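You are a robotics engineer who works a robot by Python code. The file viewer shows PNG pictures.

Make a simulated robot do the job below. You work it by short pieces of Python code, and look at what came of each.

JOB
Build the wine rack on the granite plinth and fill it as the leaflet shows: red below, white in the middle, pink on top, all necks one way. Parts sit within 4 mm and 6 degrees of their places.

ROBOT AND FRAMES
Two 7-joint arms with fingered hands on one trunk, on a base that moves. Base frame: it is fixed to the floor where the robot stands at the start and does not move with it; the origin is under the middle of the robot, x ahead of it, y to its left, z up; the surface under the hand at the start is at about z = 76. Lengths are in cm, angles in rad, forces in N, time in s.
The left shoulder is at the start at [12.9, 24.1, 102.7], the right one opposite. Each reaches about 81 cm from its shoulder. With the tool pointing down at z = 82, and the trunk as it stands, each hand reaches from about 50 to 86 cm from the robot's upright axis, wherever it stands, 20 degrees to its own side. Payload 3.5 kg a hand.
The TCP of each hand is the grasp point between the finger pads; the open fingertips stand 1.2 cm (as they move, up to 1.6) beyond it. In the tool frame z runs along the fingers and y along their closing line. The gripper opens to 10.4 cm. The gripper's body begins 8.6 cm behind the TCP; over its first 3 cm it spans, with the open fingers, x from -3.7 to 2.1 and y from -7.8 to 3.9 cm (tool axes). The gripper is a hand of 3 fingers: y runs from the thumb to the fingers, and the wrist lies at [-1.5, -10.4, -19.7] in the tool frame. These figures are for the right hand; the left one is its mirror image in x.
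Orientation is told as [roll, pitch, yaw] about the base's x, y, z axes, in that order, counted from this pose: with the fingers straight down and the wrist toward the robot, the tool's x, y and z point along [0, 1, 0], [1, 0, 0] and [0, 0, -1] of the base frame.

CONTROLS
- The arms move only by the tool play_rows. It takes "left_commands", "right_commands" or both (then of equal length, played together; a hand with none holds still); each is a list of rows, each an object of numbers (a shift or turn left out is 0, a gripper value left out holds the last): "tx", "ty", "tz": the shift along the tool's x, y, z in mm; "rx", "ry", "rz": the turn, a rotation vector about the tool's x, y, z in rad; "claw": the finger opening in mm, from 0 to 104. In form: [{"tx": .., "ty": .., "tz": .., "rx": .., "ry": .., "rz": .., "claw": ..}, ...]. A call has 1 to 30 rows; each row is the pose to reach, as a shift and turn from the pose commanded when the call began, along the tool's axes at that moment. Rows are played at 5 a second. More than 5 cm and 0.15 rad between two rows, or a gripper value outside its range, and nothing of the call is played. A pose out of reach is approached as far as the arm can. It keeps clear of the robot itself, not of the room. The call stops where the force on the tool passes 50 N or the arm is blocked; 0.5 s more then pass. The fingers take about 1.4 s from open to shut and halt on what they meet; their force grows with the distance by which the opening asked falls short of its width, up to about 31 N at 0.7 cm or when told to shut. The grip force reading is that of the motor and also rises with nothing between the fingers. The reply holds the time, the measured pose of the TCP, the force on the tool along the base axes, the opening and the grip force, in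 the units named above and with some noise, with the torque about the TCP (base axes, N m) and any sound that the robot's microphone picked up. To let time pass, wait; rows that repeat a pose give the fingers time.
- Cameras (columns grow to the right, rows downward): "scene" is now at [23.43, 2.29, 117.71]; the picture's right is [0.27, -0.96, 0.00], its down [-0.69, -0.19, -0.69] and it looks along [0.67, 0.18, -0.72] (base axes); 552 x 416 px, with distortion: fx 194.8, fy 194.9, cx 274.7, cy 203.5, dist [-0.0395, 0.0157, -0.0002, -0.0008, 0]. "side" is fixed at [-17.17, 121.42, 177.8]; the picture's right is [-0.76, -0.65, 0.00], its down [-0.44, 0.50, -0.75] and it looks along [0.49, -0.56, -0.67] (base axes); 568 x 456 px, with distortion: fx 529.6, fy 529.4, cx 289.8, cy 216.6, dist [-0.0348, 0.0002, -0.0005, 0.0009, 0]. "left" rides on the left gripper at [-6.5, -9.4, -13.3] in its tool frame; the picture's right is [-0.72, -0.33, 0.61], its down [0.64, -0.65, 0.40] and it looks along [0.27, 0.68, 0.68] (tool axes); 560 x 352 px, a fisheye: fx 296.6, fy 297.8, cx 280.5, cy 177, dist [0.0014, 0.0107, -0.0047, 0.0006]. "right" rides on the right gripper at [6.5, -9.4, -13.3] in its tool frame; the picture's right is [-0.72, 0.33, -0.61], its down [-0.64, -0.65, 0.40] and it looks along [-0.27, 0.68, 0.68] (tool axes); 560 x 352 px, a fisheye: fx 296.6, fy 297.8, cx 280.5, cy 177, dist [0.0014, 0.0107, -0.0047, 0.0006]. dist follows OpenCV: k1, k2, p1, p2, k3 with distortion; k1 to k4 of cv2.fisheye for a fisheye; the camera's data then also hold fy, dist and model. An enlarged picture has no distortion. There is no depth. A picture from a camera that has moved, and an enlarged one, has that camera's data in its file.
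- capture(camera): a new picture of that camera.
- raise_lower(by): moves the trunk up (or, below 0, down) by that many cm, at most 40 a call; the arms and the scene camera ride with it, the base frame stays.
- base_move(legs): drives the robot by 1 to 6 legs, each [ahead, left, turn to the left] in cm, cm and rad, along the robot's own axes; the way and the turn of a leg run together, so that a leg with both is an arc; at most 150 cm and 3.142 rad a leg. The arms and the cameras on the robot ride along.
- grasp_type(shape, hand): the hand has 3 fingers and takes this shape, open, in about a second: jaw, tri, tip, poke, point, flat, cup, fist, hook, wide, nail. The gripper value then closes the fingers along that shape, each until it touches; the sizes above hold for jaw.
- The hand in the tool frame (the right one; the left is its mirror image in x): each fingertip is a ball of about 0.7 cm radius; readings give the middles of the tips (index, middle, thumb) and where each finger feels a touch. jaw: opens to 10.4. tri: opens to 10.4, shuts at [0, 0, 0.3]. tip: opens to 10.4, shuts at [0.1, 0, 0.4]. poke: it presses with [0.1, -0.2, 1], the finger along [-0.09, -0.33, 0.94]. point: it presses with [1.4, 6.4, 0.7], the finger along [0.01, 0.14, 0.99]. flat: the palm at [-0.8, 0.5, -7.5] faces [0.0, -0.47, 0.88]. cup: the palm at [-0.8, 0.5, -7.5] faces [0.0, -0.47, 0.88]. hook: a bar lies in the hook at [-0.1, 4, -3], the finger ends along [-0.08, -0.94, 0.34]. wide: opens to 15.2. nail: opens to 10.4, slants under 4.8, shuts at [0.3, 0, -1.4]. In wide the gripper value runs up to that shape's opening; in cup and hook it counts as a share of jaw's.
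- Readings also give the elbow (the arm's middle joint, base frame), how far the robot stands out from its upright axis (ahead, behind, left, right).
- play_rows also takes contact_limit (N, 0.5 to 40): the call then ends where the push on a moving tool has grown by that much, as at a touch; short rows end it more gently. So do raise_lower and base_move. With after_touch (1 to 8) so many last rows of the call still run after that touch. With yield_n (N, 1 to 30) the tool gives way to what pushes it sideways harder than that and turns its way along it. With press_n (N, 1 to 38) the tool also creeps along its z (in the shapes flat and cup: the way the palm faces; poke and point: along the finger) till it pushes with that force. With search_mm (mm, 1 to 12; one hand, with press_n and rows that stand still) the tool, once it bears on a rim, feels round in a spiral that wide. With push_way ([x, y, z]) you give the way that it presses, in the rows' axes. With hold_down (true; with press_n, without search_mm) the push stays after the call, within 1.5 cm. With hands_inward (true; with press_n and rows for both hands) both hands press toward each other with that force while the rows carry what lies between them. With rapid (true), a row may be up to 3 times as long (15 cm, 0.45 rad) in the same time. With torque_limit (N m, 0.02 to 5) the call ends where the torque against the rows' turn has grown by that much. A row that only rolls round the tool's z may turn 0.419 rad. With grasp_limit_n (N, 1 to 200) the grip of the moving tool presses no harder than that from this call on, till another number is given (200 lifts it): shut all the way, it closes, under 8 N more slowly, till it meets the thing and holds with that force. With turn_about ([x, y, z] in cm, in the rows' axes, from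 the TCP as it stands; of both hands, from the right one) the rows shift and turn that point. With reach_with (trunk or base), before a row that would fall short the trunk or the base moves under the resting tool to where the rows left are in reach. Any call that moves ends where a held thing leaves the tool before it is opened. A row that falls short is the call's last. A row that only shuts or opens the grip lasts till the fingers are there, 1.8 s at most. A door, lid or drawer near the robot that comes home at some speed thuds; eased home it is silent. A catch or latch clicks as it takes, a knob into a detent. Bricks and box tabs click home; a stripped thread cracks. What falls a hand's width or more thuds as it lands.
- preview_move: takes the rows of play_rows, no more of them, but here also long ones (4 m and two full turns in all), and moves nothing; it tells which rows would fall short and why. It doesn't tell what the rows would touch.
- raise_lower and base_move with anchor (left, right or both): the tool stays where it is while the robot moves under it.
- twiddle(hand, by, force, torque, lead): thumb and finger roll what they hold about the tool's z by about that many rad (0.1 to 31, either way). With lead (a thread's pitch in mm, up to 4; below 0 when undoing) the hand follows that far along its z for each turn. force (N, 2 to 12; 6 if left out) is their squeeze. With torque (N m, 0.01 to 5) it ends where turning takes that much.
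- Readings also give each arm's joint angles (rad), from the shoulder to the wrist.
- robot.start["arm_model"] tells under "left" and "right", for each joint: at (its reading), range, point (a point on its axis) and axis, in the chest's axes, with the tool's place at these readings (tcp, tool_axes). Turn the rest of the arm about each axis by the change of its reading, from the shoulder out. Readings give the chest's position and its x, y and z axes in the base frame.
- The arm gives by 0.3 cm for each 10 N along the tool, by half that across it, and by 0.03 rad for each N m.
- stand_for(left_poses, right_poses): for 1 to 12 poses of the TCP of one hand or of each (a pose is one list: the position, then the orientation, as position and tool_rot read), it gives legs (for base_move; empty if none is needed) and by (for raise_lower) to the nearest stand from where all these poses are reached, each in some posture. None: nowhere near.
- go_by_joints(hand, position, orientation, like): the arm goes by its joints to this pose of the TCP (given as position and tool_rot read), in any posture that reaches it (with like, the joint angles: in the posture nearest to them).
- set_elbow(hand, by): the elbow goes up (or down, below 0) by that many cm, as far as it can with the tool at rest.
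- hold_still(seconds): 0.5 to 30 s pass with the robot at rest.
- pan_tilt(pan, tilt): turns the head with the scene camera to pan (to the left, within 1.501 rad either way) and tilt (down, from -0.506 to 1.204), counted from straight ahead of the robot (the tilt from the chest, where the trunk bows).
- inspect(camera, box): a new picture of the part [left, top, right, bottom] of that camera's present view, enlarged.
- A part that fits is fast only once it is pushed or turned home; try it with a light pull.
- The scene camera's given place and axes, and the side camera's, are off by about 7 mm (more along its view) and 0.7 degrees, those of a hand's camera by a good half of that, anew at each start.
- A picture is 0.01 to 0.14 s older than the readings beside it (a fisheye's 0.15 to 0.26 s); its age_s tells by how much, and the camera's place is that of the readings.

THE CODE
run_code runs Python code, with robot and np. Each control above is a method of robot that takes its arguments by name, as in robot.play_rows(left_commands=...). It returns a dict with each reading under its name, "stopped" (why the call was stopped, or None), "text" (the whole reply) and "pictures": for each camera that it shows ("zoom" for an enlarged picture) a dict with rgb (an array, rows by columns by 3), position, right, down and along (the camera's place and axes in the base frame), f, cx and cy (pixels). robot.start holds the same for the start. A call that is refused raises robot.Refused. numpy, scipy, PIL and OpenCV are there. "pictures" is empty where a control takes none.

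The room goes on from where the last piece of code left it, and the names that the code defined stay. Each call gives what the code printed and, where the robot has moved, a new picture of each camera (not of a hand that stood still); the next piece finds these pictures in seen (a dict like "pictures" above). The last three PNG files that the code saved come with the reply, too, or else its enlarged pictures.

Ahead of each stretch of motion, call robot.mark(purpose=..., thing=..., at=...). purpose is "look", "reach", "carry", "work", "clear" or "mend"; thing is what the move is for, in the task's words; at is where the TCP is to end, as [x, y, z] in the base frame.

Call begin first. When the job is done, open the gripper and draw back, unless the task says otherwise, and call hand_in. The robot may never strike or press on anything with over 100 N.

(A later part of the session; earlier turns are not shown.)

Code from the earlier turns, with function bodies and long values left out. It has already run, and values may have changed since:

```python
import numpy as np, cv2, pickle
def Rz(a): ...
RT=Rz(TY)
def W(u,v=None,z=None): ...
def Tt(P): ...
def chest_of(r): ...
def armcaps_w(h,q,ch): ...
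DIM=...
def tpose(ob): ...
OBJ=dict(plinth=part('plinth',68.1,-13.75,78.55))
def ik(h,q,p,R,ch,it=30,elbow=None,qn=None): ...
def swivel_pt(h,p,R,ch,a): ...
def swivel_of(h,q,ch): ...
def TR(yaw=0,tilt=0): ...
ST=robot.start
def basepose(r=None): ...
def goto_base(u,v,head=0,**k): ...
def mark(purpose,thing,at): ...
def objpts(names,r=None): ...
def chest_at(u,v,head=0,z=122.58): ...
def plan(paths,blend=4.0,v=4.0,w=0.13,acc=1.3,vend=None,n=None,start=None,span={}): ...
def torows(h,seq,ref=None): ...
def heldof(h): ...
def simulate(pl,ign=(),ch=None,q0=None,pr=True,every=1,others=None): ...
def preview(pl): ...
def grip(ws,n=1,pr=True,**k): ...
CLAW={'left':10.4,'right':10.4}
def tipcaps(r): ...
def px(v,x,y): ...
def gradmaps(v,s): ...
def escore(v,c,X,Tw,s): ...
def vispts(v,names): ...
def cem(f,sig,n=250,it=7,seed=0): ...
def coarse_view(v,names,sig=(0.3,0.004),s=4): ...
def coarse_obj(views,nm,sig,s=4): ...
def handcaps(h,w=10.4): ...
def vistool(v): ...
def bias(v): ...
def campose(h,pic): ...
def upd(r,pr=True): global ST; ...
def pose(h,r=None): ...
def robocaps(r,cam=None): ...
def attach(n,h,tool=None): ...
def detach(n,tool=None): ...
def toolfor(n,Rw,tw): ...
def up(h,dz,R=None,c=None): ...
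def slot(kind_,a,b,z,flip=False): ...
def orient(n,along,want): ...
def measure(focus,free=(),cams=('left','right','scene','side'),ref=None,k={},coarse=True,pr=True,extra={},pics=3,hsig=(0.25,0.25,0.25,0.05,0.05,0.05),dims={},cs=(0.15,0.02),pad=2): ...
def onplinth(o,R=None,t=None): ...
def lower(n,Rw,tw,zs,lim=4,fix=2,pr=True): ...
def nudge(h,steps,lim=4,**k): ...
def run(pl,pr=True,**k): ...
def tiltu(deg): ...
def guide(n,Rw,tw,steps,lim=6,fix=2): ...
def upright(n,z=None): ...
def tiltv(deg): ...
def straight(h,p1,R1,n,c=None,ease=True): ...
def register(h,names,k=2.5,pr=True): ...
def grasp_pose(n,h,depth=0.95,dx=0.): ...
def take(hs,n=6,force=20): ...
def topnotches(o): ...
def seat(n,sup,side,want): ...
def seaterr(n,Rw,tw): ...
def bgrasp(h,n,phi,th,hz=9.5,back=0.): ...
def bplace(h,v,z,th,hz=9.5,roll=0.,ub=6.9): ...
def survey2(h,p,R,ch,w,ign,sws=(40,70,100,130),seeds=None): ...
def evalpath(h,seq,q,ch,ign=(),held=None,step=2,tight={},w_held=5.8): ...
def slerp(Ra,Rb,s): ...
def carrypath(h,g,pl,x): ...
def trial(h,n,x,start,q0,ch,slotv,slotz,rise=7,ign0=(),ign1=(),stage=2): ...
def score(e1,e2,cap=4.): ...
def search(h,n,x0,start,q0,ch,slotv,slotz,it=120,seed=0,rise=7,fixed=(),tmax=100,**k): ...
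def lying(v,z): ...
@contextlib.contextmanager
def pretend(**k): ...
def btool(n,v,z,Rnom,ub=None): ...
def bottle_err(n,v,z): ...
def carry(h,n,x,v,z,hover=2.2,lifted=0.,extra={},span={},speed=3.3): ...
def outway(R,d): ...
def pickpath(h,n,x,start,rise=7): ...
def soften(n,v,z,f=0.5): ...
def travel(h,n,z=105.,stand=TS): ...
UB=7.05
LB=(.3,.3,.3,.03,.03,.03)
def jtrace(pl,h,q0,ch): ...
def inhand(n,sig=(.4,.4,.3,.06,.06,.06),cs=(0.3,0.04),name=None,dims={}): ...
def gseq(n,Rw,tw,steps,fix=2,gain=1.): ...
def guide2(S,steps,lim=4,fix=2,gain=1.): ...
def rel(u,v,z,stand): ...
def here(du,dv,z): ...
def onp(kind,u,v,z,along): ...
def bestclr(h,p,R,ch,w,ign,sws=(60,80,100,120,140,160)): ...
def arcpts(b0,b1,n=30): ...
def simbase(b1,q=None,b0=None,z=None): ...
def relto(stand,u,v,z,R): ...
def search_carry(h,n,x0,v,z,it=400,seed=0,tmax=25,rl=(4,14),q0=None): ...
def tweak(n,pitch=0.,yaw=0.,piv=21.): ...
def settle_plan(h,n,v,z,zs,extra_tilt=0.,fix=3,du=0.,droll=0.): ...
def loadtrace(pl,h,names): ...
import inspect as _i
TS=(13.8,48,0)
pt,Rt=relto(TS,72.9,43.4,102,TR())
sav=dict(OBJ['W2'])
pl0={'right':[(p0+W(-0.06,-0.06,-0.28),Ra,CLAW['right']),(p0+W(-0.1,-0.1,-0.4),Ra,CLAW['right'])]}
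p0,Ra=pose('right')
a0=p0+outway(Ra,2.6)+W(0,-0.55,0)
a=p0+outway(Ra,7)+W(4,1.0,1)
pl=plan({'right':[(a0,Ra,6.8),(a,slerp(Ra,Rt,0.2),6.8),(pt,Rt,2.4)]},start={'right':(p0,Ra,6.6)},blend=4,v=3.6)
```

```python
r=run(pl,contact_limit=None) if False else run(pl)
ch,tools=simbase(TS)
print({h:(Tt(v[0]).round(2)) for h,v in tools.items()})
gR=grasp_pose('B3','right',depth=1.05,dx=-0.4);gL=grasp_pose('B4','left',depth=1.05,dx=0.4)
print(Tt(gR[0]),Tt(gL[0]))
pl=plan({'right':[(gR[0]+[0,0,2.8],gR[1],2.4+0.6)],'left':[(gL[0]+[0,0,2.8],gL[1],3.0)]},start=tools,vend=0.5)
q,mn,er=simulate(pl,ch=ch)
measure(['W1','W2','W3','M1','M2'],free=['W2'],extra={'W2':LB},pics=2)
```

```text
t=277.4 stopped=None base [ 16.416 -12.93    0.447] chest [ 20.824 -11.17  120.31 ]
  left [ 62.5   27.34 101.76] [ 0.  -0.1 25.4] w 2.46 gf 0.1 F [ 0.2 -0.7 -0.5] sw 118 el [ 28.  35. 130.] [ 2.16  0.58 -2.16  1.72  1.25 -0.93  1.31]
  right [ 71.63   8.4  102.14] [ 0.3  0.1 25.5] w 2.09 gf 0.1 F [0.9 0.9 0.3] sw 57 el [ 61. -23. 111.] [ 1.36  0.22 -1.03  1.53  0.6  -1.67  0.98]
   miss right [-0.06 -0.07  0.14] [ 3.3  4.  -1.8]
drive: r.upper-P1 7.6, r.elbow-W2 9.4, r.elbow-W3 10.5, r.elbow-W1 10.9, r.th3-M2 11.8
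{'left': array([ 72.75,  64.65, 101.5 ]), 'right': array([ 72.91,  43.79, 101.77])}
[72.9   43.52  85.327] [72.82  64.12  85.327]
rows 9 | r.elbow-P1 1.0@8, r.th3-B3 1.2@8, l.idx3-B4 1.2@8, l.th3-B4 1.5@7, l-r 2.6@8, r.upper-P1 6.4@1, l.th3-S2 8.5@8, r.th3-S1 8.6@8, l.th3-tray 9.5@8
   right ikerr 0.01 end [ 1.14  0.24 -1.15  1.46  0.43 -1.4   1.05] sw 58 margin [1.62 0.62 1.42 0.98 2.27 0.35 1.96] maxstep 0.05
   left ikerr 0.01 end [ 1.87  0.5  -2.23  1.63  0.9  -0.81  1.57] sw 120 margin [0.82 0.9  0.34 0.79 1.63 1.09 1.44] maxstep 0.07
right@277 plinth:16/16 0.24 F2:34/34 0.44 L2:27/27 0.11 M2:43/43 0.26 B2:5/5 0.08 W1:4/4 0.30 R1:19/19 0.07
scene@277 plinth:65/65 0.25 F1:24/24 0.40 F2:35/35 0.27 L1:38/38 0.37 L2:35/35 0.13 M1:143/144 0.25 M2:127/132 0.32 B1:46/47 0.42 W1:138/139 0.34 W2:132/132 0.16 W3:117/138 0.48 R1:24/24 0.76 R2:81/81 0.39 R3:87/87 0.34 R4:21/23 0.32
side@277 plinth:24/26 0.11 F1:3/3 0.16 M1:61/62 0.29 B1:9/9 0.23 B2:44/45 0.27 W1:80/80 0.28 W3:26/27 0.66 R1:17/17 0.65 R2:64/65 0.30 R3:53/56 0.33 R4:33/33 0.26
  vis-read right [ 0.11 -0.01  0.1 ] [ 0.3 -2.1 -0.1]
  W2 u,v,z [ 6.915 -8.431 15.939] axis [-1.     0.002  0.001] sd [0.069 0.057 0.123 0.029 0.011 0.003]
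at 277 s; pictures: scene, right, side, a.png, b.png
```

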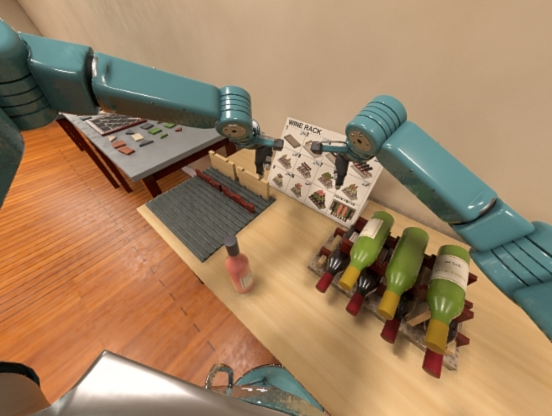

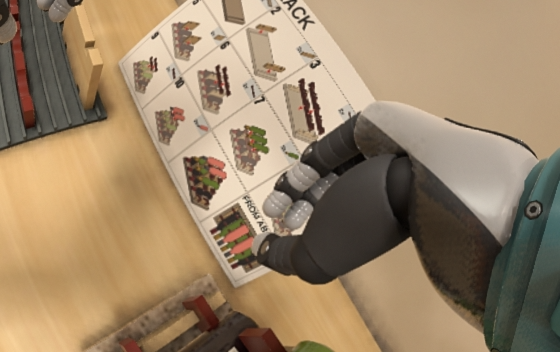

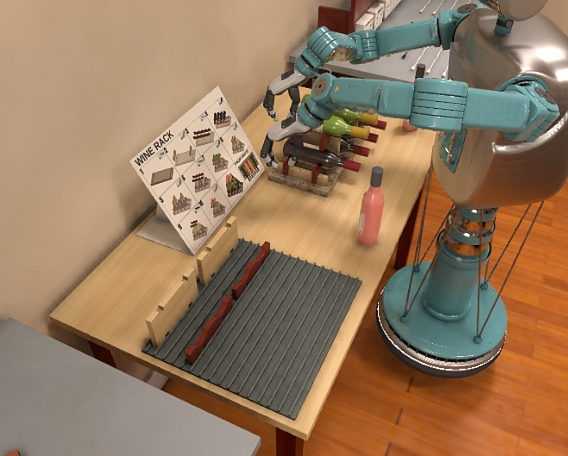

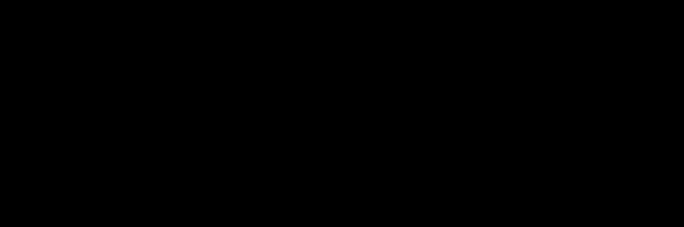

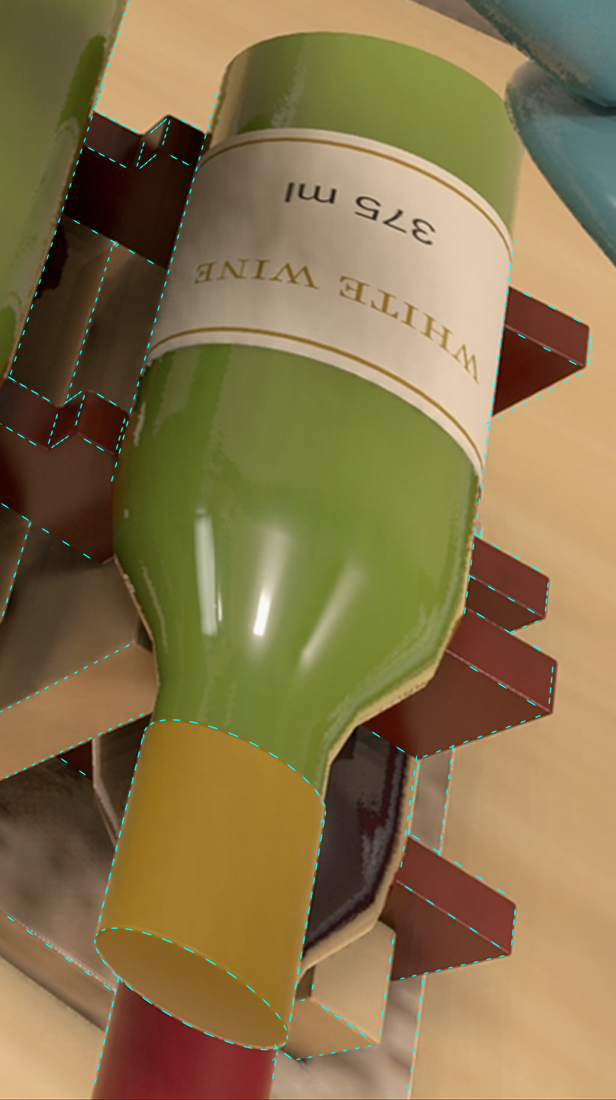

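```python
Rw,tw=lying(-8.621,15.574) if isinstance(lying(-8.621,15.574),tuple) else (None,None)
print(type(lying(-8.621,15.574)))
import types
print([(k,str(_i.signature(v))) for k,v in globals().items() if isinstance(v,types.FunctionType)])
```

```text
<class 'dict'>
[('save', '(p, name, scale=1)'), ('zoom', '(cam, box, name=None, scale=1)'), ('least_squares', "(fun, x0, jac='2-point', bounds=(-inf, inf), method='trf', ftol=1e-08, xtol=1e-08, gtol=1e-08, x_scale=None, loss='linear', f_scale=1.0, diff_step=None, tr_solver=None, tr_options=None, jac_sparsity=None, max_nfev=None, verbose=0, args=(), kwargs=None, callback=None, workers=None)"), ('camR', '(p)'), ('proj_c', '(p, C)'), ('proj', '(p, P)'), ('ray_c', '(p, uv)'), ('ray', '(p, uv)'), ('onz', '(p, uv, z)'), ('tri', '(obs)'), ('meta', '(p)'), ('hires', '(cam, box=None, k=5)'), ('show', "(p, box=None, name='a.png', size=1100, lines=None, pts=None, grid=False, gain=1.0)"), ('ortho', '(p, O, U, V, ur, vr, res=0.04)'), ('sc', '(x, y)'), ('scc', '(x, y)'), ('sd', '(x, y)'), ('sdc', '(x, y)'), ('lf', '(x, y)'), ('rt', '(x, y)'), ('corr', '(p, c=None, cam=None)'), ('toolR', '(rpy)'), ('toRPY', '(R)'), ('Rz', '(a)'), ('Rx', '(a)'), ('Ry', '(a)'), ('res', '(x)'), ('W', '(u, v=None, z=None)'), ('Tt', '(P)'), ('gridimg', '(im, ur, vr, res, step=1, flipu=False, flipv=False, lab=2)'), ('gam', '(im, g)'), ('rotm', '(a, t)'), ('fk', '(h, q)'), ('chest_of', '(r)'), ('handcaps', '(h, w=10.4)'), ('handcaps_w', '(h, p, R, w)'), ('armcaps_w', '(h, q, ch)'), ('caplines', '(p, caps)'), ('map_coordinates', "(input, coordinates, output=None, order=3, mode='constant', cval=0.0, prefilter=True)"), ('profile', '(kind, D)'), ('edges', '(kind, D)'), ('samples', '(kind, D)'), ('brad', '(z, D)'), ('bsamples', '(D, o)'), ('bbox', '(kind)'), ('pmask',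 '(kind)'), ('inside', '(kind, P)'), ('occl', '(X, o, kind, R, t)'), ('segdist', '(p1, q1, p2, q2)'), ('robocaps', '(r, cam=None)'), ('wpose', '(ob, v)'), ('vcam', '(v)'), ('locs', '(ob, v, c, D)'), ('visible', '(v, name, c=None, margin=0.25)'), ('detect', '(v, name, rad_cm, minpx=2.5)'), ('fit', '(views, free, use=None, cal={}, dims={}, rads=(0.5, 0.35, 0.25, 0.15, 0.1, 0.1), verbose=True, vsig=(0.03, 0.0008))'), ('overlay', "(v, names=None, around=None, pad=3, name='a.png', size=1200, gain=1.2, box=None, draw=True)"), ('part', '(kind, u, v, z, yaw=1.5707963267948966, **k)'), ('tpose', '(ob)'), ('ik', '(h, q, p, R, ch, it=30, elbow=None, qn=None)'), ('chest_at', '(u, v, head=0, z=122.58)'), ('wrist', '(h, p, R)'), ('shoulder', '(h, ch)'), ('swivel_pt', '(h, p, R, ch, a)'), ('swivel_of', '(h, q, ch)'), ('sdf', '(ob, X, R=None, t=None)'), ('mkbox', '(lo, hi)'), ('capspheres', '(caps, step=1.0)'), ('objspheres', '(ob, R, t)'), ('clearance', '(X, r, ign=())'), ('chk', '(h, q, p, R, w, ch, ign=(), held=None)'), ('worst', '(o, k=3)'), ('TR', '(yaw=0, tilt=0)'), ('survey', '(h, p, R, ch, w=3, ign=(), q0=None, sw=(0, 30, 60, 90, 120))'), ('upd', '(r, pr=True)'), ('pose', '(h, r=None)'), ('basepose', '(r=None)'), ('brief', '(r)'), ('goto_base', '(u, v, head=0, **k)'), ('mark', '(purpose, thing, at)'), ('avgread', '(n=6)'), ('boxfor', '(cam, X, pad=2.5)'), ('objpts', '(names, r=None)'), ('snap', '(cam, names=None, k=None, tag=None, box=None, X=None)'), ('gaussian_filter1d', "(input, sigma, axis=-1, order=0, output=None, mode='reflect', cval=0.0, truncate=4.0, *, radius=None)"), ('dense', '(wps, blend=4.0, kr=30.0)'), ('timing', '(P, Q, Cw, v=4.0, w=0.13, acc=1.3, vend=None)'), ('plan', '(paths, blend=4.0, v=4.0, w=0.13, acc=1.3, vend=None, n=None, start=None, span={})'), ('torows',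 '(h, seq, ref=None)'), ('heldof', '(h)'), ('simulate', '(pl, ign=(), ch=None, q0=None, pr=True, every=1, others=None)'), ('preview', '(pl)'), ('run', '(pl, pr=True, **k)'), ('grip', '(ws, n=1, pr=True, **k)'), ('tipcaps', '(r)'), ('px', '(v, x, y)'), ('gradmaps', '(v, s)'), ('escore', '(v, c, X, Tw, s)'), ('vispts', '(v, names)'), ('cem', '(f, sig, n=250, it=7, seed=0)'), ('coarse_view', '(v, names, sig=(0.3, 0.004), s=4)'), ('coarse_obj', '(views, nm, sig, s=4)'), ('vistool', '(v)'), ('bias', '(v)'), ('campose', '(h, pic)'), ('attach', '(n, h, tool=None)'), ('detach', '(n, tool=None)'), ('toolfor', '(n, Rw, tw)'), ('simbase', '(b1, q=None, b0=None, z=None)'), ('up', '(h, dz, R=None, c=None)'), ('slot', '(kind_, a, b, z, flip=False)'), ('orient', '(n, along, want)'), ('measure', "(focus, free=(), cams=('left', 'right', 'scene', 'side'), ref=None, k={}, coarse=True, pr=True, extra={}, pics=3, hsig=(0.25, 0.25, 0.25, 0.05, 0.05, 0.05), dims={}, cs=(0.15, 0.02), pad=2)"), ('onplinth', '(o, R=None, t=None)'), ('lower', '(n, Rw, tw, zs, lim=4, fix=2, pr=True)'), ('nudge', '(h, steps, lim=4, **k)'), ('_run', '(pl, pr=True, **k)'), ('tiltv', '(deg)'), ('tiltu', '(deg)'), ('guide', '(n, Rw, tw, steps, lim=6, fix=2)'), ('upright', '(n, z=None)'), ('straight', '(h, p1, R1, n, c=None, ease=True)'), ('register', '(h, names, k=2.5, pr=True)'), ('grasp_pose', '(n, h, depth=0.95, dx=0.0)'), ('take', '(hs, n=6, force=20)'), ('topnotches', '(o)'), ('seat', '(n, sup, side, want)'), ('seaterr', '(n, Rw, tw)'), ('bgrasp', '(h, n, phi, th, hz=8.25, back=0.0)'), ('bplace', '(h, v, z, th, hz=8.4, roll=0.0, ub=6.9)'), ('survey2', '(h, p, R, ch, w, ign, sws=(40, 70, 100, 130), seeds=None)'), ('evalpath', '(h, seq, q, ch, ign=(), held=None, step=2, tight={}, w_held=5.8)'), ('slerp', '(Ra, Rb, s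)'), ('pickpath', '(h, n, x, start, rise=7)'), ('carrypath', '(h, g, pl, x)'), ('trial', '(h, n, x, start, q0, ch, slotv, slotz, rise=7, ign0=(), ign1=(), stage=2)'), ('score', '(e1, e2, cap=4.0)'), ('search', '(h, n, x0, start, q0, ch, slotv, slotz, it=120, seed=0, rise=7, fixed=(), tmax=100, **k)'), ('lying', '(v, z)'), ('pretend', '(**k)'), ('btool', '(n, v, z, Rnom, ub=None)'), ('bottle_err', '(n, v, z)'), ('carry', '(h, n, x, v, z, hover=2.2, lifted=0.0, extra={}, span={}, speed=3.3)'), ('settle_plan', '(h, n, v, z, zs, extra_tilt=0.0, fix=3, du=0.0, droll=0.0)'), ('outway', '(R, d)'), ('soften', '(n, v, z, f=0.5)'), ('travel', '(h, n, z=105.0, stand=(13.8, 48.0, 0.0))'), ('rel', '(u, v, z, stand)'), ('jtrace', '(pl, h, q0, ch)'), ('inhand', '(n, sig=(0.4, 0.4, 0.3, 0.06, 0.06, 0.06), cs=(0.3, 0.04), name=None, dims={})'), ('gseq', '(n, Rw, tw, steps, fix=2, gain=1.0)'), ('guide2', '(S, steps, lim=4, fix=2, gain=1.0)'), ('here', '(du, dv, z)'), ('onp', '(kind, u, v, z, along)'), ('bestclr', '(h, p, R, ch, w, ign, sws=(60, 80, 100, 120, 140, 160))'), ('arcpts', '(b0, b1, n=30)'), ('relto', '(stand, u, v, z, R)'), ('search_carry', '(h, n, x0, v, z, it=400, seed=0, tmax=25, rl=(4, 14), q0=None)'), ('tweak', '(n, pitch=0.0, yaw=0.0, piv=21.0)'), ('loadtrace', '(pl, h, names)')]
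at 277 s; pictures: none, as the robot has not moved
```

```python
OBJ['W2'].update({k:v for k,v in lying(-8.621,15.574).items() if k in('R','t')})
OBJ['W2']['t']=OBJ['W2']['t']+W(7.232-UB,0,0);print(onplinth(OBJ['W2']))
print(Tt(OBJ['P1']['t']),Tt(OBJ['P2']['t']))
ch0=chest_of(ST);pR,RR=pose('right');qR=np.array(ST['right_joint angles'])
def qsw(h,q,p,R,ch,a):
    a0=swivel_of(h,q,ch)
    for aa in np.linspace(a0,a,8):
        q,e=ik(h,q,p,R,ch,elbow=swivel_pt(h,p,R,ch,aa))
    return q,e
print(swivel_of('right',qR,ch0))
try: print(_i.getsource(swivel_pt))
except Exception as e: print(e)
for a in (57,70,85,100):
    q,e=qsw('right',qR,pR,RR,ch0,a);print(a,q.round(2),e,swivel_of('right',q,ch0))
```

```text
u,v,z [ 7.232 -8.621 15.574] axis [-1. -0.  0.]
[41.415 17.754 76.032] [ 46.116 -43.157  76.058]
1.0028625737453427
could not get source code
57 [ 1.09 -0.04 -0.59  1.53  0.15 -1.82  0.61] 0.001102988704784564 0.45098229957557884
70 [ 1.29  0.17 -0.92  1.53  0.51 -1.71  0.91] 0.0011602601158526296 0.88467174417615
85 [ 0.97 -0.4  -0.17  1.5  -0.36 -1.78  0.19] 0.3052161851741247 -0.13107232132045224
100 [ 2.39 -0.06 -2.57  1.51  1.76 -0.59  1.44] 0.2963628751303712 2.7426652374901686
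at 277 s; pictures: none, as the robot has not moved
```

```python
def qsw(h,q,p,R,ch,a):
    a0=swivel_of(h,q,ch)
    for aa in np.linspace(a0,np.radians(a),8):
        q,e=ik(h,q,p,R,ch,elbow=swivel_pt(h,p,R,ch,aa))
    return q,e
for a in (57,70,85,100):
    q,e=qsw('right',qR,pR,RR,ch0,a);print('==',a,q.round(2),round(e,3),np.degrees(swivel_of('right',q,ch0)).round(0))
    for st in [(13.8,48,0),(13.8,51,0)]:
        ch,tools=simbase(st,q={'right':q})
        pl=plan({'right':[(gR[0]+[0,0,2.8],gR[1],2.4),(gR[0],gR[1],2.4)],'left':[(gL[0]+[0,0,2.8],gL[1],2.4),(gL[0],gL[1],2.4)]},start=tools,vend=0.5)
        qq,mn,er=simulate(pl,ch=ch,q0={'right':q,'left':ST['left_joint angles']},ign=('B3','B4'))
```

```text
== 57 [ 1.35  0.21 -1.02  1.53  0.6  -1.67  0.98] 0.001 57.0
drive: r.upper-P1 7.5, r.elbow-W2 9.3, r.elbow-W3 10.4, r.elbow-W1 10.8, r.th3-M2 11.9
rows 9 | r.elbow-P1 -0.2@8, l-r 2.6@8, l.th3-tray 6.7@8, r.th3-tray 6.7@8, l.th3-S2 7.0@8, r.th3-S1 7.0@8, r.upper-P1 7.2@0, l.th3-table 8.0@8, r.th3-table 8.0@8
   right ikerr 0.01 end [ 1.09  0.23 -1.17  1.41  0.39 -1.34  1.05] sw 57 margin [1.63 0.62 1.4  0.98 2.28 0.35 1.95] maxstep 0.06
   left ikerr 0.00 end [ 1.8   0.48 -2.24  1.59  0.83 -0.78  1.61] sw 120 margin [0.83 0.88 0.33 0.79 1.64 1.09 1.4 ] maxstep 0.08
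drive: r.upper-P1 7.6, r.elbow-W2 9.3, r.elbow-W3 10.4, r.elbow-W1 10.8, r.th3-M2 11.9
rows 10 | r.elbow-P1 -0.6@9, l-r 2.6@9, l.th3-tray 6.7@9, r.th3-tray 6.7@9, l.th3-S2 7.0@9, r.th3-S1 7.0@9, l.th3-table 8.0@9, r.th3-table 8.0@9, r.upper-P1 8.0@0
   right ikerr 0.01 end [ 1.07  0.32 -1.14  1.47  0.41 -1.33  1.02] sw 58 margin [1.63 0.62 1.43 0.96 2.27 0.35 1.98] maxstep 0.06
   left ikerr 0.01 end [ 1.8   0.4  -2.22  1.56  0.85 -0.82  1.64] sw 120 margin [0.82 0.8  0.34 0.79 1.63 1.08 1.36] maxstep 0.07
== 70 [ 1.49  0.28 -1.22  1.53  0.76 -1.57  1.1 ] 0.001 70.0
drive: r.upper-P1 10.7, r.th3-M2 11.9, r.th3-W1 11.9, r.elbow-W2 12.9, r.th3-M1 12.9
rows 9 | l-r 2.6@8, r.elbow-P1 3.1@8, l.th3-tray 6.7@8, r.th3-tray 6.7@8, l.th3-S2 7.0@8, r.th3-S1 7.0@8, r.upper-P1 7.9@2, l.th3-table 8.0@8, r.th3-table 8.0@8
   right ikerr 0.01 end [ 1.23  0.28 -1.38  1.41  0.52 -1.27  1.19] sw 70 margin [1.49 0.68 1.19 0.98 2.11 0.45 1.81] maxstep 0.05
   left ikerr 0.00 end [ 1.8   0.48 -2.24  1.59  0.83 -0.78  1.61] sw 120 margin [0.83 0.88 0.33 0.79 1.64 1.09 1.4 ] maxstep 0.08
drive: r.upper-P1 10.8, r.th3-M2 11.9, r.th3-W1 11.9, r.elbow-W2 12.9, r.th3-M1 12.9
rows 10 | l-r 2.6@9, r.elbow-P1 2.8@9, l.th3-tray 6.7@9, r.th3-tray 6.7@9, l.th3-S2 7.0@9, r.th3-S1 7.0@9, l.th3-table 8.0@9, r.th3-table 8.0@9, r.upper-P1 8.4@2
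   right ikerr 0.01 end [ 1.22  0.36 -1.36  1.47  0.53 -1.26  1.17] sw 71 margin [1.49 0.69 1.2  0.96 2.11 0.45 1.83] maxstep 0.05
   left ikerr 0.01 end [ 1.8   0.4  -2.22  1.56  0.85 -0.82  1.64] sw 120 margin [0.82 0.8  0.34 0.79 1.63 1.08 1.36] maxstep 0.07
== 85 [ 1.67  0.32 -1.47  1.53  0.94 -1.43  1.23] 0.001 85.0
drive: r.th3-M2 11.9, r.th3-W1 11.9, r.th3-M1 12.9, l.th3-B4 13.9, l.mid3-B4 14.0
rows 9 | l-r 2.6@8, l.th3-tray 6.7@8, r.th3-tray 6.7@8, l.th3-S2 7.0@8, r.th3-S1 7.0@8, r.upper-P1 7.3@8, l.th3-table 8.0@8, r.th3-table 8.0@8, r.idx2-leaflet 9.5@8
   right ikerr 0.01 end [ 1.4   0.29 -1.63  1.41  0.66 -1.18  1.35] sw 85 margin [1.31 0.69 0.94 0.98 1.94 0.59 1.65] maxstep 0.05
   left ikerr 0.00 end [ 1.8   0.48 -2.24  1.59  0.83 -0.78  1.61] sw 120 margin [0.83 0.88 0.33 0.79 1.64 1.09 1.4 ] maxstep 0.08
drive: r.th3-M2 11.9, r.th3-W1 11.9, r.th3-M1 12.9, l.th3-B4 13.9, l.mid3-B4 14.0
rows 10 | l-r 2.6@9, l.th3-tray 6.7@9, r.th3-tray 6.7@9, l.th3-S2 7.0@9, r.th3-S1 7.0@9, r.elbow-P1 7.2@9, l.th3-table 8.0@9, r.th3-table 8.0@9, r.upper-P1 9.1@5
   right ikerr 0.01 end [ 1.4   0.37 -1.62  1.47  0.66 -1.16  1.33] sw 86 margin [1.31 0.73 0.94 0.96 1.94 0.59 1.67] maxstep 0.05
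   left ikerr 0.01 end [ 1.8   0.4  -2.22  1.56  0.85 -0.82  1.64] sw 120 margin [0.82 0.8  0.34 0.79 1.63 1.08 1.36] maxstep 0.07
== 100 [ 1.86  0.31 -1.72  1.53  1.1  -1.27  1.33] 0.001 100.0
drive: r.th3-M2 11.9, r.th3-W1 11.9, r.th3-M1 12.9, l.th3-B4 13.9, l.mid3-B4 14.0
rows 9 | l-r 2.6@8, l.th3-tray 6.7@8, r.th3-tray 6.7@8, l.th3-S2 7.0@8, r.th3-S1 7.0@8, l.th3-table 8.0@8, r.th3-table 8.0@8, r.idx2-leaflet 9.5@8, r.mid2-leaflet 9.7@7
   right ikerr 0.00 end [ 1.57  0.26 -1.88  1.41  0.79 -1.06  1.5 ] sw 100 margin [1.13 0.66 0.68 0.98 1.78 0.75 1.51] maxstep 0.06
   left ikerr 0.00 end [ 1.8   0.48 -2.24  1.59  0.83 -0.78  1.61] sw 120 margin [0.83 0.88 0.33 0.79 1.64 1.09 1.4 ] maxstep 0.08
drive: r.th3-M2 11.9, r.th3-W1 11.9, r.th3-M1 12.9, l.th3-B4 13.9, l.mid3-B4 14.0
rows 10 | l-r 2.6@9, l.th3-tray 6.7@9, r.th3-tray 6.7@9, l.th3-S2 7.0@9, r.th3-S1 7.0@9, l.th3-table 8.0@9, r.th3-table 8.0@9, r.idx2-leaflet 9.5@9, r.mid2-leaflet 9.7@8
   right ikerr 0.01 end [ 1.57  0.34 -1.88  1.47  0.78 -1.04  1.48] sw 101 margin [1.12 0.72 0.68 0.96 1.78 0.75 1.52] maxstep 0.06
   left ikerr 0.01 end [ 1.8   0.4  -2.22  1.56  0.85 -0.82  1.64] sw 120 margin [0.82 0.8  0.34 0.79 1.63 1.08 1.36] maxstep 0.07
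at 277 s; pictures: none, as the robot has not moved
```

```python
PS=(13.8,-14,0)
print(DIM)
def relto2(b,stand,u,v,z,R):
    Q=Rz(b[2]-stand[2]);d=Q@np.array([u-stand[0],v-stand[1],0]);return W(b[0]+d[0],b[1]+d[1],z),Q@R
sB3=seat('B3',['M1','M2'],-1,TR(np.pi/2)) if False else None
try: print(TR(90).round(2), TR(np.pi/2).round(2))
except Exception as e: print(e)
print(RT.round(2))
print(topnotches(OBJ['M1']))
```

```text
{'t': 1.377672779216825, 'Lf': 17.003065259775425, 'Hf': 4.165910355570527, 'Hr': 4.096582966940688, 'Hb': 9.757336709942066, 'a': 4.807346625219836, 'nw': 1.5126962687974956, 'nd': 1.2092292278818266, 'p': 8.511547383065432, 'nwr': 1.632184061603811, 'ndr': 1.194010768569451, 'LL': 37.982056974465, 'LM': 28.436133414219032, 'LS': 17.95366917318544, 'cw': 2.5735268913234037, 'cd': 1.4643289141394162, 'PL': 40.00127541534114, 'PW': 19.944144995807328, 'PH': 2.4, 'gl': 17.191447270599813, 'gw': 1.680189052958616, 'gd': 1.12, 'br': 2.8866675996001074, 'cr': 1.391397004207835, 'bh': 23.859236701512344, 'ch': 4.500076282656496}
[[-0.96 -0.28  0.  ]
 [-0.28  0.96  0.  ]
 [ 0.    0.   -1.  ]] [[-0.3   0.95  0.  ]
 [ 0.95  0.3   0.  ]
 [ 0.    0.   -1.  ]]
[[ 0.96 -0.28  0.  ]
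 [ 0.28  0.96  0.  ]
 [ 0.    0.    1.  ]]
[array([65.862, -0.148, 90.919]), array([63.515,  8.034, 90.919])]
at 277 s; pictures: none, as the robot has not moved
```

```python
import copy
SAVE=copy.deepcopy(OBJ)
def restore(S):
    OBJ.clear();OBJ.update(copy.deepcopy(S))
pL,RL=pose('left');qL=np.array(ST['left_joint angles'])
def trip(dz,swR,swL,zc=108.5,waitv=-0.5):
    restore(SAVE);z=ST['chest position'][2]+dz;b=basepose();ch1=chest_at(*b,z=z)
    qr,_=ik('right',qR,pR+[0,0,dz],RR,ch1);qr,_=qsw('right',qr,pR+[0,0,dz],RR,ch1,swR)
    ql,_=ik('left',qL,pL+[0,0,dz],RL,ch1);ql,_=qsw('left',ql,pL+[0,0,dz],RL,ch1,swL)
    q={'right':qr,'left':ql}
    ch,tools=simbase(TS,q=q,z=z)
    pl=plan({'right':[(gR[0]+[0,0,2.8],gR[1],2.4),(gR[0],gR[1],2.4)],'left':[(gL[0]+[0,0,2.8],gL[1],2.4),(gL[0],gL[1],2.4)]},start=tools,vend=0.5)
    q,mn,er=simulate(pl,ch=ch,q0=q,ign=('B3','B4'))
    attach('B3','right',gR);attach('B4','left',gL)
    s3=seat('B3',['M1','M2'],-1,TR(90));s4=seat('B4',['M1','M2'],1,TR(-90))
    t3=toolfor('B3',*s3);t4=toolfor('B4',*s4);print(Tt(t3[0]).round(2),Tt(t4[0]).round(2))
    a=relto2(TS,PS,Tt(t3[0])[0],Tt(t3[0])[1],zc,t3[1]);bb=relto2(TS,PS,Tt(t4[0])[0],waitv,zc,t4[1])
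    pl=plan({'right':[(gR[0]+[0,0,9],gR[1],0),(a[0],a[1],0)],'left':[(gL[0]+[0,0,9],gL[1],0),(bb[0],bb[1],0)]},start={'right':(*gR,0),'left':(*gL,0)},blend=6)
    q,mn,er=simulate(pl,ch=ch,q0=q,ign=('tray','table'))
    cl=dict(CLAW);CLAW['left']=CLAW['right']=1.4
    ch,tools=simbase(PS,q=q,b0=TS,z=z);CLAW.update(cl)
    pl=plan({'right':[(t3[0],t3[1],0)],'left':[tools['left']]},start=tools)
    q,mn,er=simulate(pl,ch=ch,q0=q,ign=('M1','M2'))
    restore(SAVE)
for a in [(0,90,118),(8,74,74)]:
    print('=====',a);trip(*a)
```

```text
===== (0, 90, 118)
drive: r.th3-W1 11.7, r.th3-M2 12.0, r.th3-M1 13.1, l.th3-B4 14.1, l.idx3-B4 14.2
rows 10 | l-r 2.6@9, l.th3-tray 6.7@9, r.th3-tray 6.7@9, l.th3-S2 7.0@9, r.th3-S1 7.0@9, l.th3-table 8.0@9, r.th3-table 8.0@9, r.upper-P1 8.7@9, r.idx2-leaflet 9.5@9
   right ikerr 0.01 end [ 1.46  0.28 -1.72  1.41  0.71 -1.14  1.4 ] sw 90 margin [1.24 0.68 0.85 0.96 1.88 0.64 1.6 ] maxstep 0.05
   left ikerr 0.01 end [ 1.8   0.48 -2.23  1.59  0.83 -0.79  1.6 ] sw 120 margin [0.82 0.88 0.33 0.78 1.64 1.08 1.4 ] maxstep 0.07
[ 68.38 -18.41  98.42] [68.38 -9.82 98.42]
rows 17 | l-r 2.6@0, l.th3-S2 7.9@0, r.th3-S1 8.0@0, l.load-S2 8.0@0, r.load-S1 8.0@0, r.load-leaflet 8.3@0, r.load-S2 8.4@0, l.load-S1 8.4@0, r.upper-P1 9.1@0
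   right ikerr 0.01 end [ 1.74  0.4  -1.33  1.24  1.94 -1.32 -0.72] sw 78 margin [1.23 0.69 0.86 0.9  0.93 0.68 1.61] maxstep 0.20
   left ikerr 0.01 end [ 1.96  0.6  -1.72  1.28  2.3  -1.24 -1.  ] sw 97 margin [0.84 0.89 0.34 0.79 0.56 0.77 1.41] maxstep 0.28
drive: r.load-W1 3.2, r.load-W3 3.2, r.load-W2 4.1, l.load-W1 4.5, r.load-M2 7.7
rows 6 | r.load-W3 0.6@3, r.load-W2 0.6@3, r.th3-W2 1.3@5, r.idx3-W3 1.6@5, r.load-R3 2.4@5, r.load-B1 2.7@5, l.load-W1 4.5@0, r.load-R4 6.5@5, r.load-R2 6.5@5
   right ikerr 0.01 end [ 1.56  0.42 -1.39  1.28  1.86 -1.17 -0.79] sw 80 margin [1.24 0.8  1.17 1.21 0.93 0.7  2.21] maxstep 0.05
   left ikerr 0.00 end [ 1.96  0.6  -1.72  1.28  2.3  -1.24 -1.  ] sw 97 margin [1.01 1.   0.84 1.24 0.56 0.77 2.01] maxstep 0.00
===== (8, 74, 74)
drive: r.th3-W1 17.0, r.elbow-P1 19.8, r.th3-M2 20.0, r.th3-M1 20.6, r.upper-P1 20.8
rows 12 | l-r 2.6@11, l.th3-tray 6.7@11, r.th3-tray 6.7@11, l.th3-S2 7.0@11, r.th3-S1 7.0@11, l.th3-table 8.0@11, r.th3-table 8.0@11, r.elbow-P1 8.7@11, r.idx2-leaflet 9.5@11
   right ikerr 0.01 end [ 1.1   0.14 -1.48  1.01  0.51 -0.98  1.17] sw 74 margin [1.5  0.54 1.08 0.98 2.05 0.55 1.83] maxstep 0.06
   left ikerr 0.01 end [ 1.05  0.45 -1.39  1.23  0.54 -0.92  1.05] sw 77 margin [1.56 0.85 1.17 0.94 1.99 0.62 1.96] maxstep 0.07
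[ 68.38 -18.41  98.42] [68.38 -9.82 98.42]
rows 17 | l-r 2.6@0, l.th3-S2 7.9@0, r.th3-S1 8.0@0, l.load-S2 8.0@0, r.load-S1 8.0@0, r.load-leaflet 8.3@0, r.load-S2 8.4@0, l.load-S1 8.4@0, r.elbow-P1 9.0@0
   right ikerr 0.01 end [ 1.46  0.31 -1.23  1.07  1.78 -1.31 -0.87] sw 71 margin [1.51 0.55 1.09 1.01 1.09 0.69 1.83] maxstep 0.19
   left ikerr 0.01 end [ 1.44  0.5  -1.2   1.11  1.85 -1.4  -1.02] sw 71 margin [1.53 0.87 1.18 1.01 1.01 0.61 1.96] maxstep 0.20
drive: r.load-W1 3.2, r.load-W3 3.2, r.load-W2 4.1, l.load-W1 4.5, r.load-M2 7.7
rows 6 | r.load-W3 0.6@3, r.load-W2 0.6@3, r.th3-W2 1.3@5, r.idx3-W3 1.6@5, r.load-R3 2.4@5, r.load-B1 2.7@5, l.load-W1 4.5@0, r.load-R4 6.5@5, r.load-R2 6.5@5
   right ikerr 0.01 end [ 1.3   0.28 -1.27  0.99  1.73 -1.18 -1.01] sw 71 margin [1.52 0.68 1.3  0.95 1.09 0.7  1.99] maxstep 0.04
   left ikerr 0.00 end [ 1.44  0.5  -1.2   1.11  1.85 -1.4  -1.02] sw 71 margin [1.53 0.9  1.36 1.08 1.01 0.61 1.98] maxstep 0.00
at 277 s; pictures: none, as the robot has not moved
```

```python
restore(SAVE)
mark('reach','boards',(gR[0]+gL[0])/2)
r=robot.raise_lower(by=8);upd(r)
ch,tools=simbase(TS)
pl=plan({'right':[(gR[0]+[0,0,2.8],gR[1],2.4),(gR[0],gR[1],2.4)],'left':[(gL[0]+[0,0,2.8],gL[1],2.4),(gL[0],gL[1],2.4)]},start=tools,vend=0.5)
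q,mn,er=simulate(pl,ch=ch,ign=('B3','B4'))
```

```text
t=279.0 stopped=None base [ 16.428 -12.923   0.447] chest [ 18.963 -11.852 128.27 ]
  left [ 62.46  27.39 109.78] [-0.  -0.  25.4] w 2.46 gf 0.0 F [ 0.8 -0.1 -0.2] sw 78 el [ 27.  36. 125.] [ 1.51  0.62 -1.33  1.62  0.93 -1.37  0.99]
  right [ 71.76   8.52 109.98] [ 0.3  0.1 25.6] w 2.21 gf 0.1 F [ 0.6  0.3 -0.2] sw 37 el [ 56. -20. 116.] [ 1.15  0.04 -0.73  1.42  0.33 -1.72  0.72]
drive: r.elbow-P1 11.4, r.elbow-W3 16.1, r.elbow-W1 16.1, r.elbow-W2 16.1, r.th3-W1 18.0
rows 12 | l-r 2.6@11, r.elbow-P1 4.7@8, l.th3-tray 6.7@11, r.th3-tray 6.7@11, l.th3-S2 7.0@11, r.th3-S1 7.0@11, l.th3-table 8.0@11, r.th3-table 8.0@11, r-body 8.5@11
   right ikerr 0.01 end [ 0.83  0.03 -0.89  1.02  0.13 -1.08  0.82] sw 37 margin [1.83 0.43 1.68 0.98 2.54 0.3  2.18] maxstep 0.08
   left ikerr 0.01 end [ 1.11  0.46 -1.5   1.23  0.58 -0.89  1.11] sw 82 margin [1.47 0.86 1.07 0.89 1.94 0.65 1.89] maxstep 0.06
at 279 s; pictures: scene, right, left, side
```

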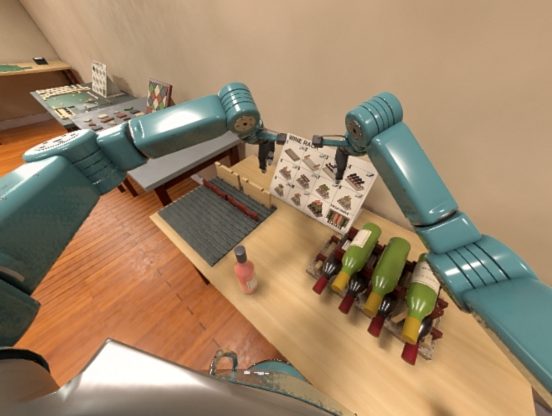

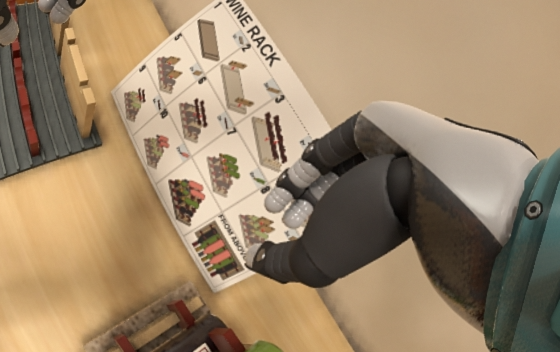

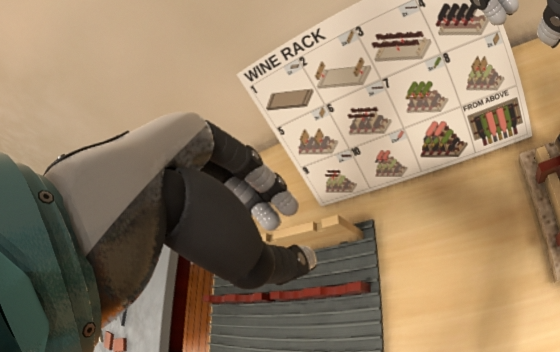

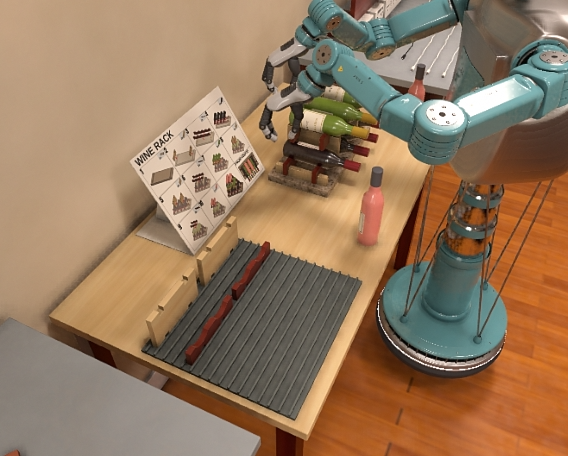

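```python
pR,RR=pose('right');qR=np.array(ST['right_joint angles']);pL,RL=pose('left');qL=np.array(ST['left_joint angles'])
trip(0,37,78)
print('-----');trip(0,60,78)
```

```text
drive: r.elbow-P1 11.0, r.elbow-W3 15.7, r.elbow-W1 15.8, r.elbow-W2 15.8, r.th3-W1 16.9
rows 12 | l-r 2.6@11, r.elbow-P1 4.7@8, l.th3-tray 6.7@11, r.th3-tray 6.7@11, l.th3-S2 7.0@11, r.th3-S1 7.0@11, l.th3-table 8.0@11, r.th3-table 8.0@11, r-body 8.4@11
   right ikerr 0.01 end [ 0.82  0.02 -0.87  1.02  0.13 -1.08  0.81] sw 37 margin [1.84 0.43 1.69 0.98 2.54 0.33 2.19] maxstep 0.08
   left ikerr 0.01 end [ 1.09  0.46 -1.47  1.23  0.57 -0.9   1.09] sw 81 margin [1.5  0.86 1.09 0.93 1.95 0.66 1.91] maxstep 0.06
[ 68.38 -18.41  98.42] [68.38 -9.82 98.42]
rows 17 | l-r 2.6@0, r.elbow-P1 4.7@1, l.th3-S2 7.9@0, r.th3-S1 8.0@0, l.load-S2 8.0@0, r.load-S1 8.0@0, r.load-leaflet 8.3@0, r.load-S2 8.4@0, l.load-S1 8.4@0
   right ikerr 0.01 end [ 1.25  0.18 -0.74  1.07  1.35 -1.58 -0.87] sw 42 margin [1.72 0.43 1.69 1.01 1.51 0.43 2.13] maxstep 0.14
   left ikerr 0.01 end [ 1.47  0.51 -1.27  1.11  1.9  -1.37 -1.03] sw 74 margin [1.5  0.87 1.1  1.01 0.97 0.64 1.91] maxstep 0.20
drive: r.load-W1 3.2, r.load-W3 3.2, r.load-W2 4.1, l.load-W1 4.5, r.load-M1 7.7
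rows 6 | r.load-W3 0.6@3, r.load-W2 0.6@3, r.th3-W2 1.3@5, r.idx3-W3 1.6@5, r.load-R3 2.4@5, r.load-B1 2.7@5, l.load-W1 4.5@0, r.load-R4 6.5@5, r.load-R2 6.5@5
   right ikerr 0.01 end [ 1.1   0.17 -0.78  0.99  1.3  -1.42 -1.02] sw 42 margin [1.73 0.57 1.78 0.96 1.52 0.44 1.98] maxstep 0.04
   left ikerr 0.00 end [ 1.47  0.51 -1.27  1.11  1.9  -1.37 -1.03] sw 74 margin [1.5  0.91 1.3  1.08 0.97 0.64 1.97] maxstep 0.00
-----
drive: r.elbow-P1 16.0, r.th3-W1 16.9, r.th3-M2 19.8, r.elbow-W2 20.1, r.th3-M1 20.5
rows 12 | l-r 2.6@11, r.elbow-P1 6.5@11, l.th3-tray 6.7@11, r.th3-tray 6.7@11, l.th3-S2 7.0@11, r.th3-S1 7.0@11, l.th3-table 8.0@11, r.th3-table 8.0@11, r.idx2-leaflet 9.5@11
   right ikerr 0.01 end [ 0.99  0.12 -1.25  1.02  0.37 -1.03  1.04] sw 60 margin [1.65 0.52 1.32 0.98 2.23 0.45 1.96] maxstep 0.07
   left ikerr 0.01 end [ 1.09  0.46 -1.47  1.23  0.57 -0.9   1.09] sw 81 margin [1.5  0.86 1.09 0.93 1.95 0.66 1.91] maxstep 0.06
[ 68.38 -18.41  98.42] [68.38 -9.82 98.42]
rows 17 | l-r 2.6@0, r.elbow-P1 6.6@0, l.th3-S2 7.9@0, r.th3-S1 8.0@0, l.load-S2 8.0@0, r.load-S1 8.0@0, r.load-leaflet 8.3@0, r.load-S2 8.4@0, l.load-S1 8.4@0
   right ikerr 0.01 end [ 1.37  0.27 -1.05  1.07  1.62 -1.41 -0.86] sw 60 margin [1.59 0.53 1.32 1.01 1.24 0.6  1.96] maxstep 0.17
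   left ikerr 0.01 end [ 1.47  0.51 -1.27  1.11  1.9  -1.37 -1.03] sw 74 margin [1.5  0.87 1.1  1.01 0.97 0.64 1.91] maxstep 0.20
drive: r.load-W1 3.2, r.load-W3 3.2, r.load-W2 4.1, l.load-W1 4.5, r.load-M1 7.7
rows 6 | r.load-W3 0.6@3, r.load-W2 0.6@3, r.th3-W2 1.3@5, r.idx3-W3 1.6@5, r.load-R3 2.4@5, r.load-B1 2.7@5, l.load-W1 4.5@0, r.load-R4 6.5@5, r.load-R2 6.5@5
   right ikerr 0.01 end [ 1.22  0.25 -1.09  0.99  1.57 -1.27 -1.  ] sw 61 margin [1.6  0.65 1.48 0.96 1.25 0.61 2.  ] maxstep 0.04
   left ikerr 0.00 end [ 1.47  0.51 -1.27  1.11  1.9  -1.37 -1.03] sw 74 margin [1.5  0.91 1.3  1.08 0.97 0.64 1.97] maxstep 0.00
at 279 s; pictures: none, as the robot has not moved
```

```python
restore(SAVE)
r=goto_base(*TS)
print(basepose())
gR=grasp_pose('B3','right',depth=1.05,dx=-0.4);gL=grasp_pose('B4','left',depth=1.05,dx=0.4)
pl=plan({'right':[(gR[0]+[0,0,2.8],gR[1],2.6)],'left':[(gL[0]+[0,0,2.8],gL[1],2.6)]},vend=0.5)
q,mn,er=simulate(pl)
print(preview(pl))
```

```text
t=282.6 stopped=None base [14.337 48.59  -0.007] chest [ 17.023  48.525 128.27 ]
  left [ 73.45  65.07 109.89] [-0.1 -0.2 -0.5] w 2.46 gf 0.1 F [-0.   0.2  0.4] sw 79 el [ 45.  88. 125.] [ 1.51  0.62 -1.33  1.62  0.93 -1.37  0.99]
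  right [ 73.37  44.03 110.19] [ 0.3 -0.  -0.3] w 2.21 gf 0.0 F [ 0.5  0.7 -0.2] sw 37 el [ 46.  25. 116.] [ 1.15  0.05 -0.74  1.43  0.33 -1.72  0.72]
[14.337 48.59  -0.007]
rows 11 | r.th3-B3 1.0@10, l.th3-B4 1.1@10, l-r 2.6@10, r.elbow-P1 3.7@10, l.th3-S2 8.7@10, r.th3-S1 8.7@10, r-body 9.4@10, l.th3-tray 9.5@10, r.th3-tray 9.5@10
   right ikerr 0.01 end [ 0.83  0.08 -0.88  1.19  0.15 -1.21  0.81] sw 37 margin [1.83 0.45 1.69 1.08 2.54 0.3  2.19] maxstep 0.08
   left ikerr 0.01 end [ 1.15  0.53 -1.49  1.39  0.58 -0.99  1.15] sw 82 margin [1.47 0.93 1.08 0.89 1.94 0.66 1.85] maxstep 0.06
preview: every row is in reach
left fingertips at the last pose, as now bent (base frame): [[54.3, 81.4, 87.7], [53.8, 83.0, 87.7], [50.3, 80.8, 87.8]]
right fingertips at the last pose, as now bent (base frame): [[59.6, 63.0, 87.7], [60.1, 61.4, 87.7], [56.1, 61.4, 87.8]]
{'stopped': None, 'text': 'every row is in reach\nleft fingertips at the last pose, as now bent (base frame): [[54.3, 81.4, 87.7], [53.8, 83.0, 87.7], [50.3, 80.8, 87.8]]\nright fingertips at the last pose, as now bent (base frame): [[59.6, 63.0, 87.7], [60.1, 61.4, 87.7], [56.1, 61.4, 87.8]]', 'every row is in reach': '', 'left fingertips at the last pose, as now bent (base frame)': [[54.3, 81.4, 87.7], [53.8, 83.0, 87.7], [50.3, 80.8, 87.8]], 'right fingertips at the last pose, as now bent (base frame)': [[59.6, 63.0, 87.7], [60.1, 61.4, 87.7], [56.1, 61.4, 87.8]], 'pictures': {}}
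at 283 s; pictures: scene, right, left, side
```

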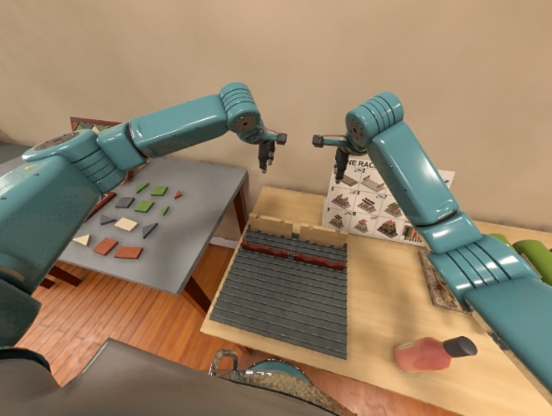

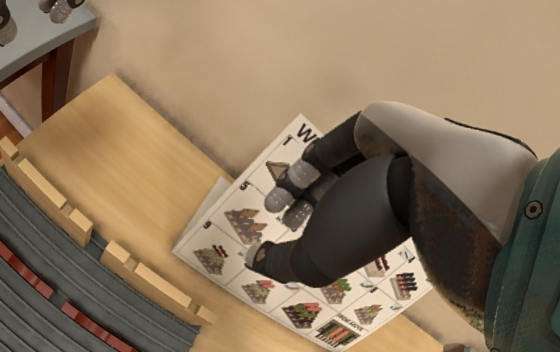

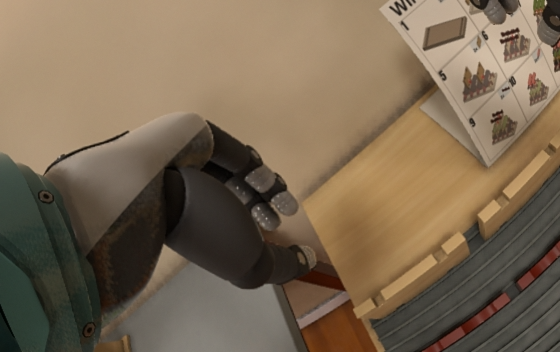

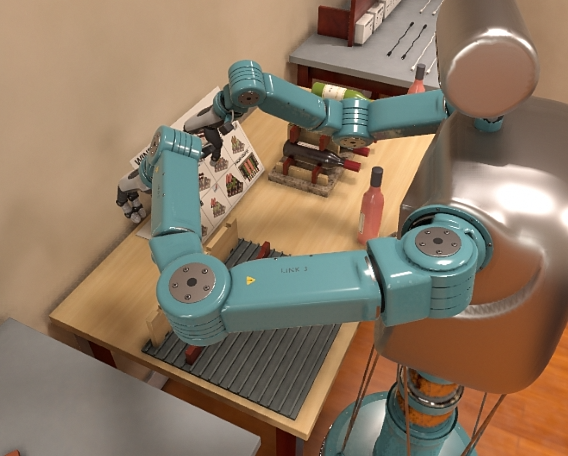

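```python
caps=armcaps_w('right',ST['right_joint angles'],chest_of(ST))
for c in caps: print([np.round(Tt(x),1) if isinstance(x,np.ndarray) else x for x in c])
qq=jtrace(pl,'right',ST['right_joint angles'],chest_of(ST))
for c in armcaps_w('right',qq[-1],chest_of(ST)): print('end',[np.round(Tt(x),1) if isinstance(x,np.ndarray) else x for x in c])
z=robot.inspect(camera='side',box=[300,70,460,210])
```

```text
[array([ 18.8,  24.5, 128.1]), array([ 46.5,  24.7, 115.7]), 5.0]
[array([ 46.5,  24.7, 115.7]), array([ 53.3,  30.1, 119.2]), 5.2]
[array([ 53.3,  30.1, 119.2]), array([ 62.9,  42.5, 129.9]), 4.6]
end [array([ 18.8,  24.5, 128.1]), array([ 40.9,  24.1, 107.4]), 5.0]
end [array([ 40.9,  24.1, 107.4]), array([ 48.7,  29.2, 105.9]), 5.2]
end [array([ 48.7,  29.2, 105.9]), array([ 62.5,  42. , 107.8]), 4.6]
at 283 s; pictures: 2021_zoom.png
```

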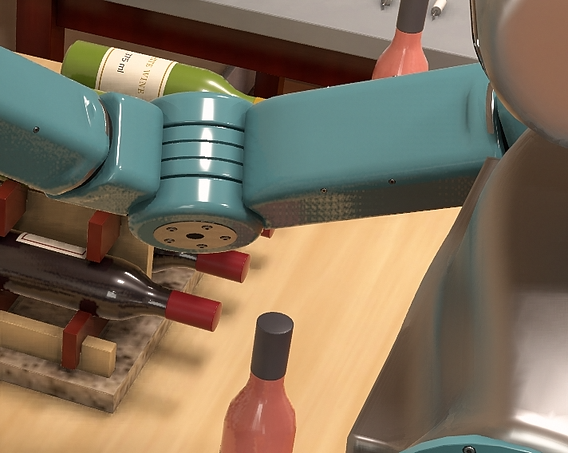

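```python
mark('reach','boards',gR[0])
r=run(pl)
print(Tt(np.array(r['right_elbow'])))
register('right',['B3','S1']);register('left',['B4','S2'])
print(tpose(OBJ['B3']),tpose(OBJ['B4']))
```

```text
t=285.7 stopped=None base [14.341 48.641 -0.007] chest [ 16.94   48.705 128.35 ]
  left [72.61 64.02 88.07] [ 0.1  0.  -0. ] w 2.53 gf 0.1 F [ 0.6  0.2 -0.6] sw 80 el [ 44.  85. 115.] [ 1.14  0.52 -1.46  1.4   0.56 -1.    1.15]
  right [72.85 43.52 88.21] [ 0.2  0.  -0.2] w 2.4 gf 0.0 F [-0.4 -0.2  0. ] sw 41 el [ 42.  23. 108.] [ 0.85  0.1  -0.93  1.2   0.18 -1.2   0.85]
   miss right [-0.05  0.    0.08] [ 4.1  0.7 -4. ]
   miss left [-0.21 -0.1  -0.06] [ 2.1  0.6 -0.1]
[ 41.552  23.461 108.02 ]
right@286 S1:97/98 0.44 S2:48/48 0.23 B3:136/136 0.17 B4:55/55 0.20
  vis-read right [ 0.04  0.09 -0.03] [-0.2 -1.9  1.6]
left@286 S1:63/64 0.17 S2:116/124 0.39 B3:57/57 0.12 B4:132/132 0.14
  vis-read left [ 0.05  0.08 -0.06] [-2.5 -0.9  0.7]
[72.9  43.82 76.62  0.    0.   90.  ] [72.9  63.82 76.62  0.    0.   90.  ]
at 286 s; pictures: scene, right, left, side, 2032_zoom.png, 2033_zoom.png, 2034_zoom.png
```

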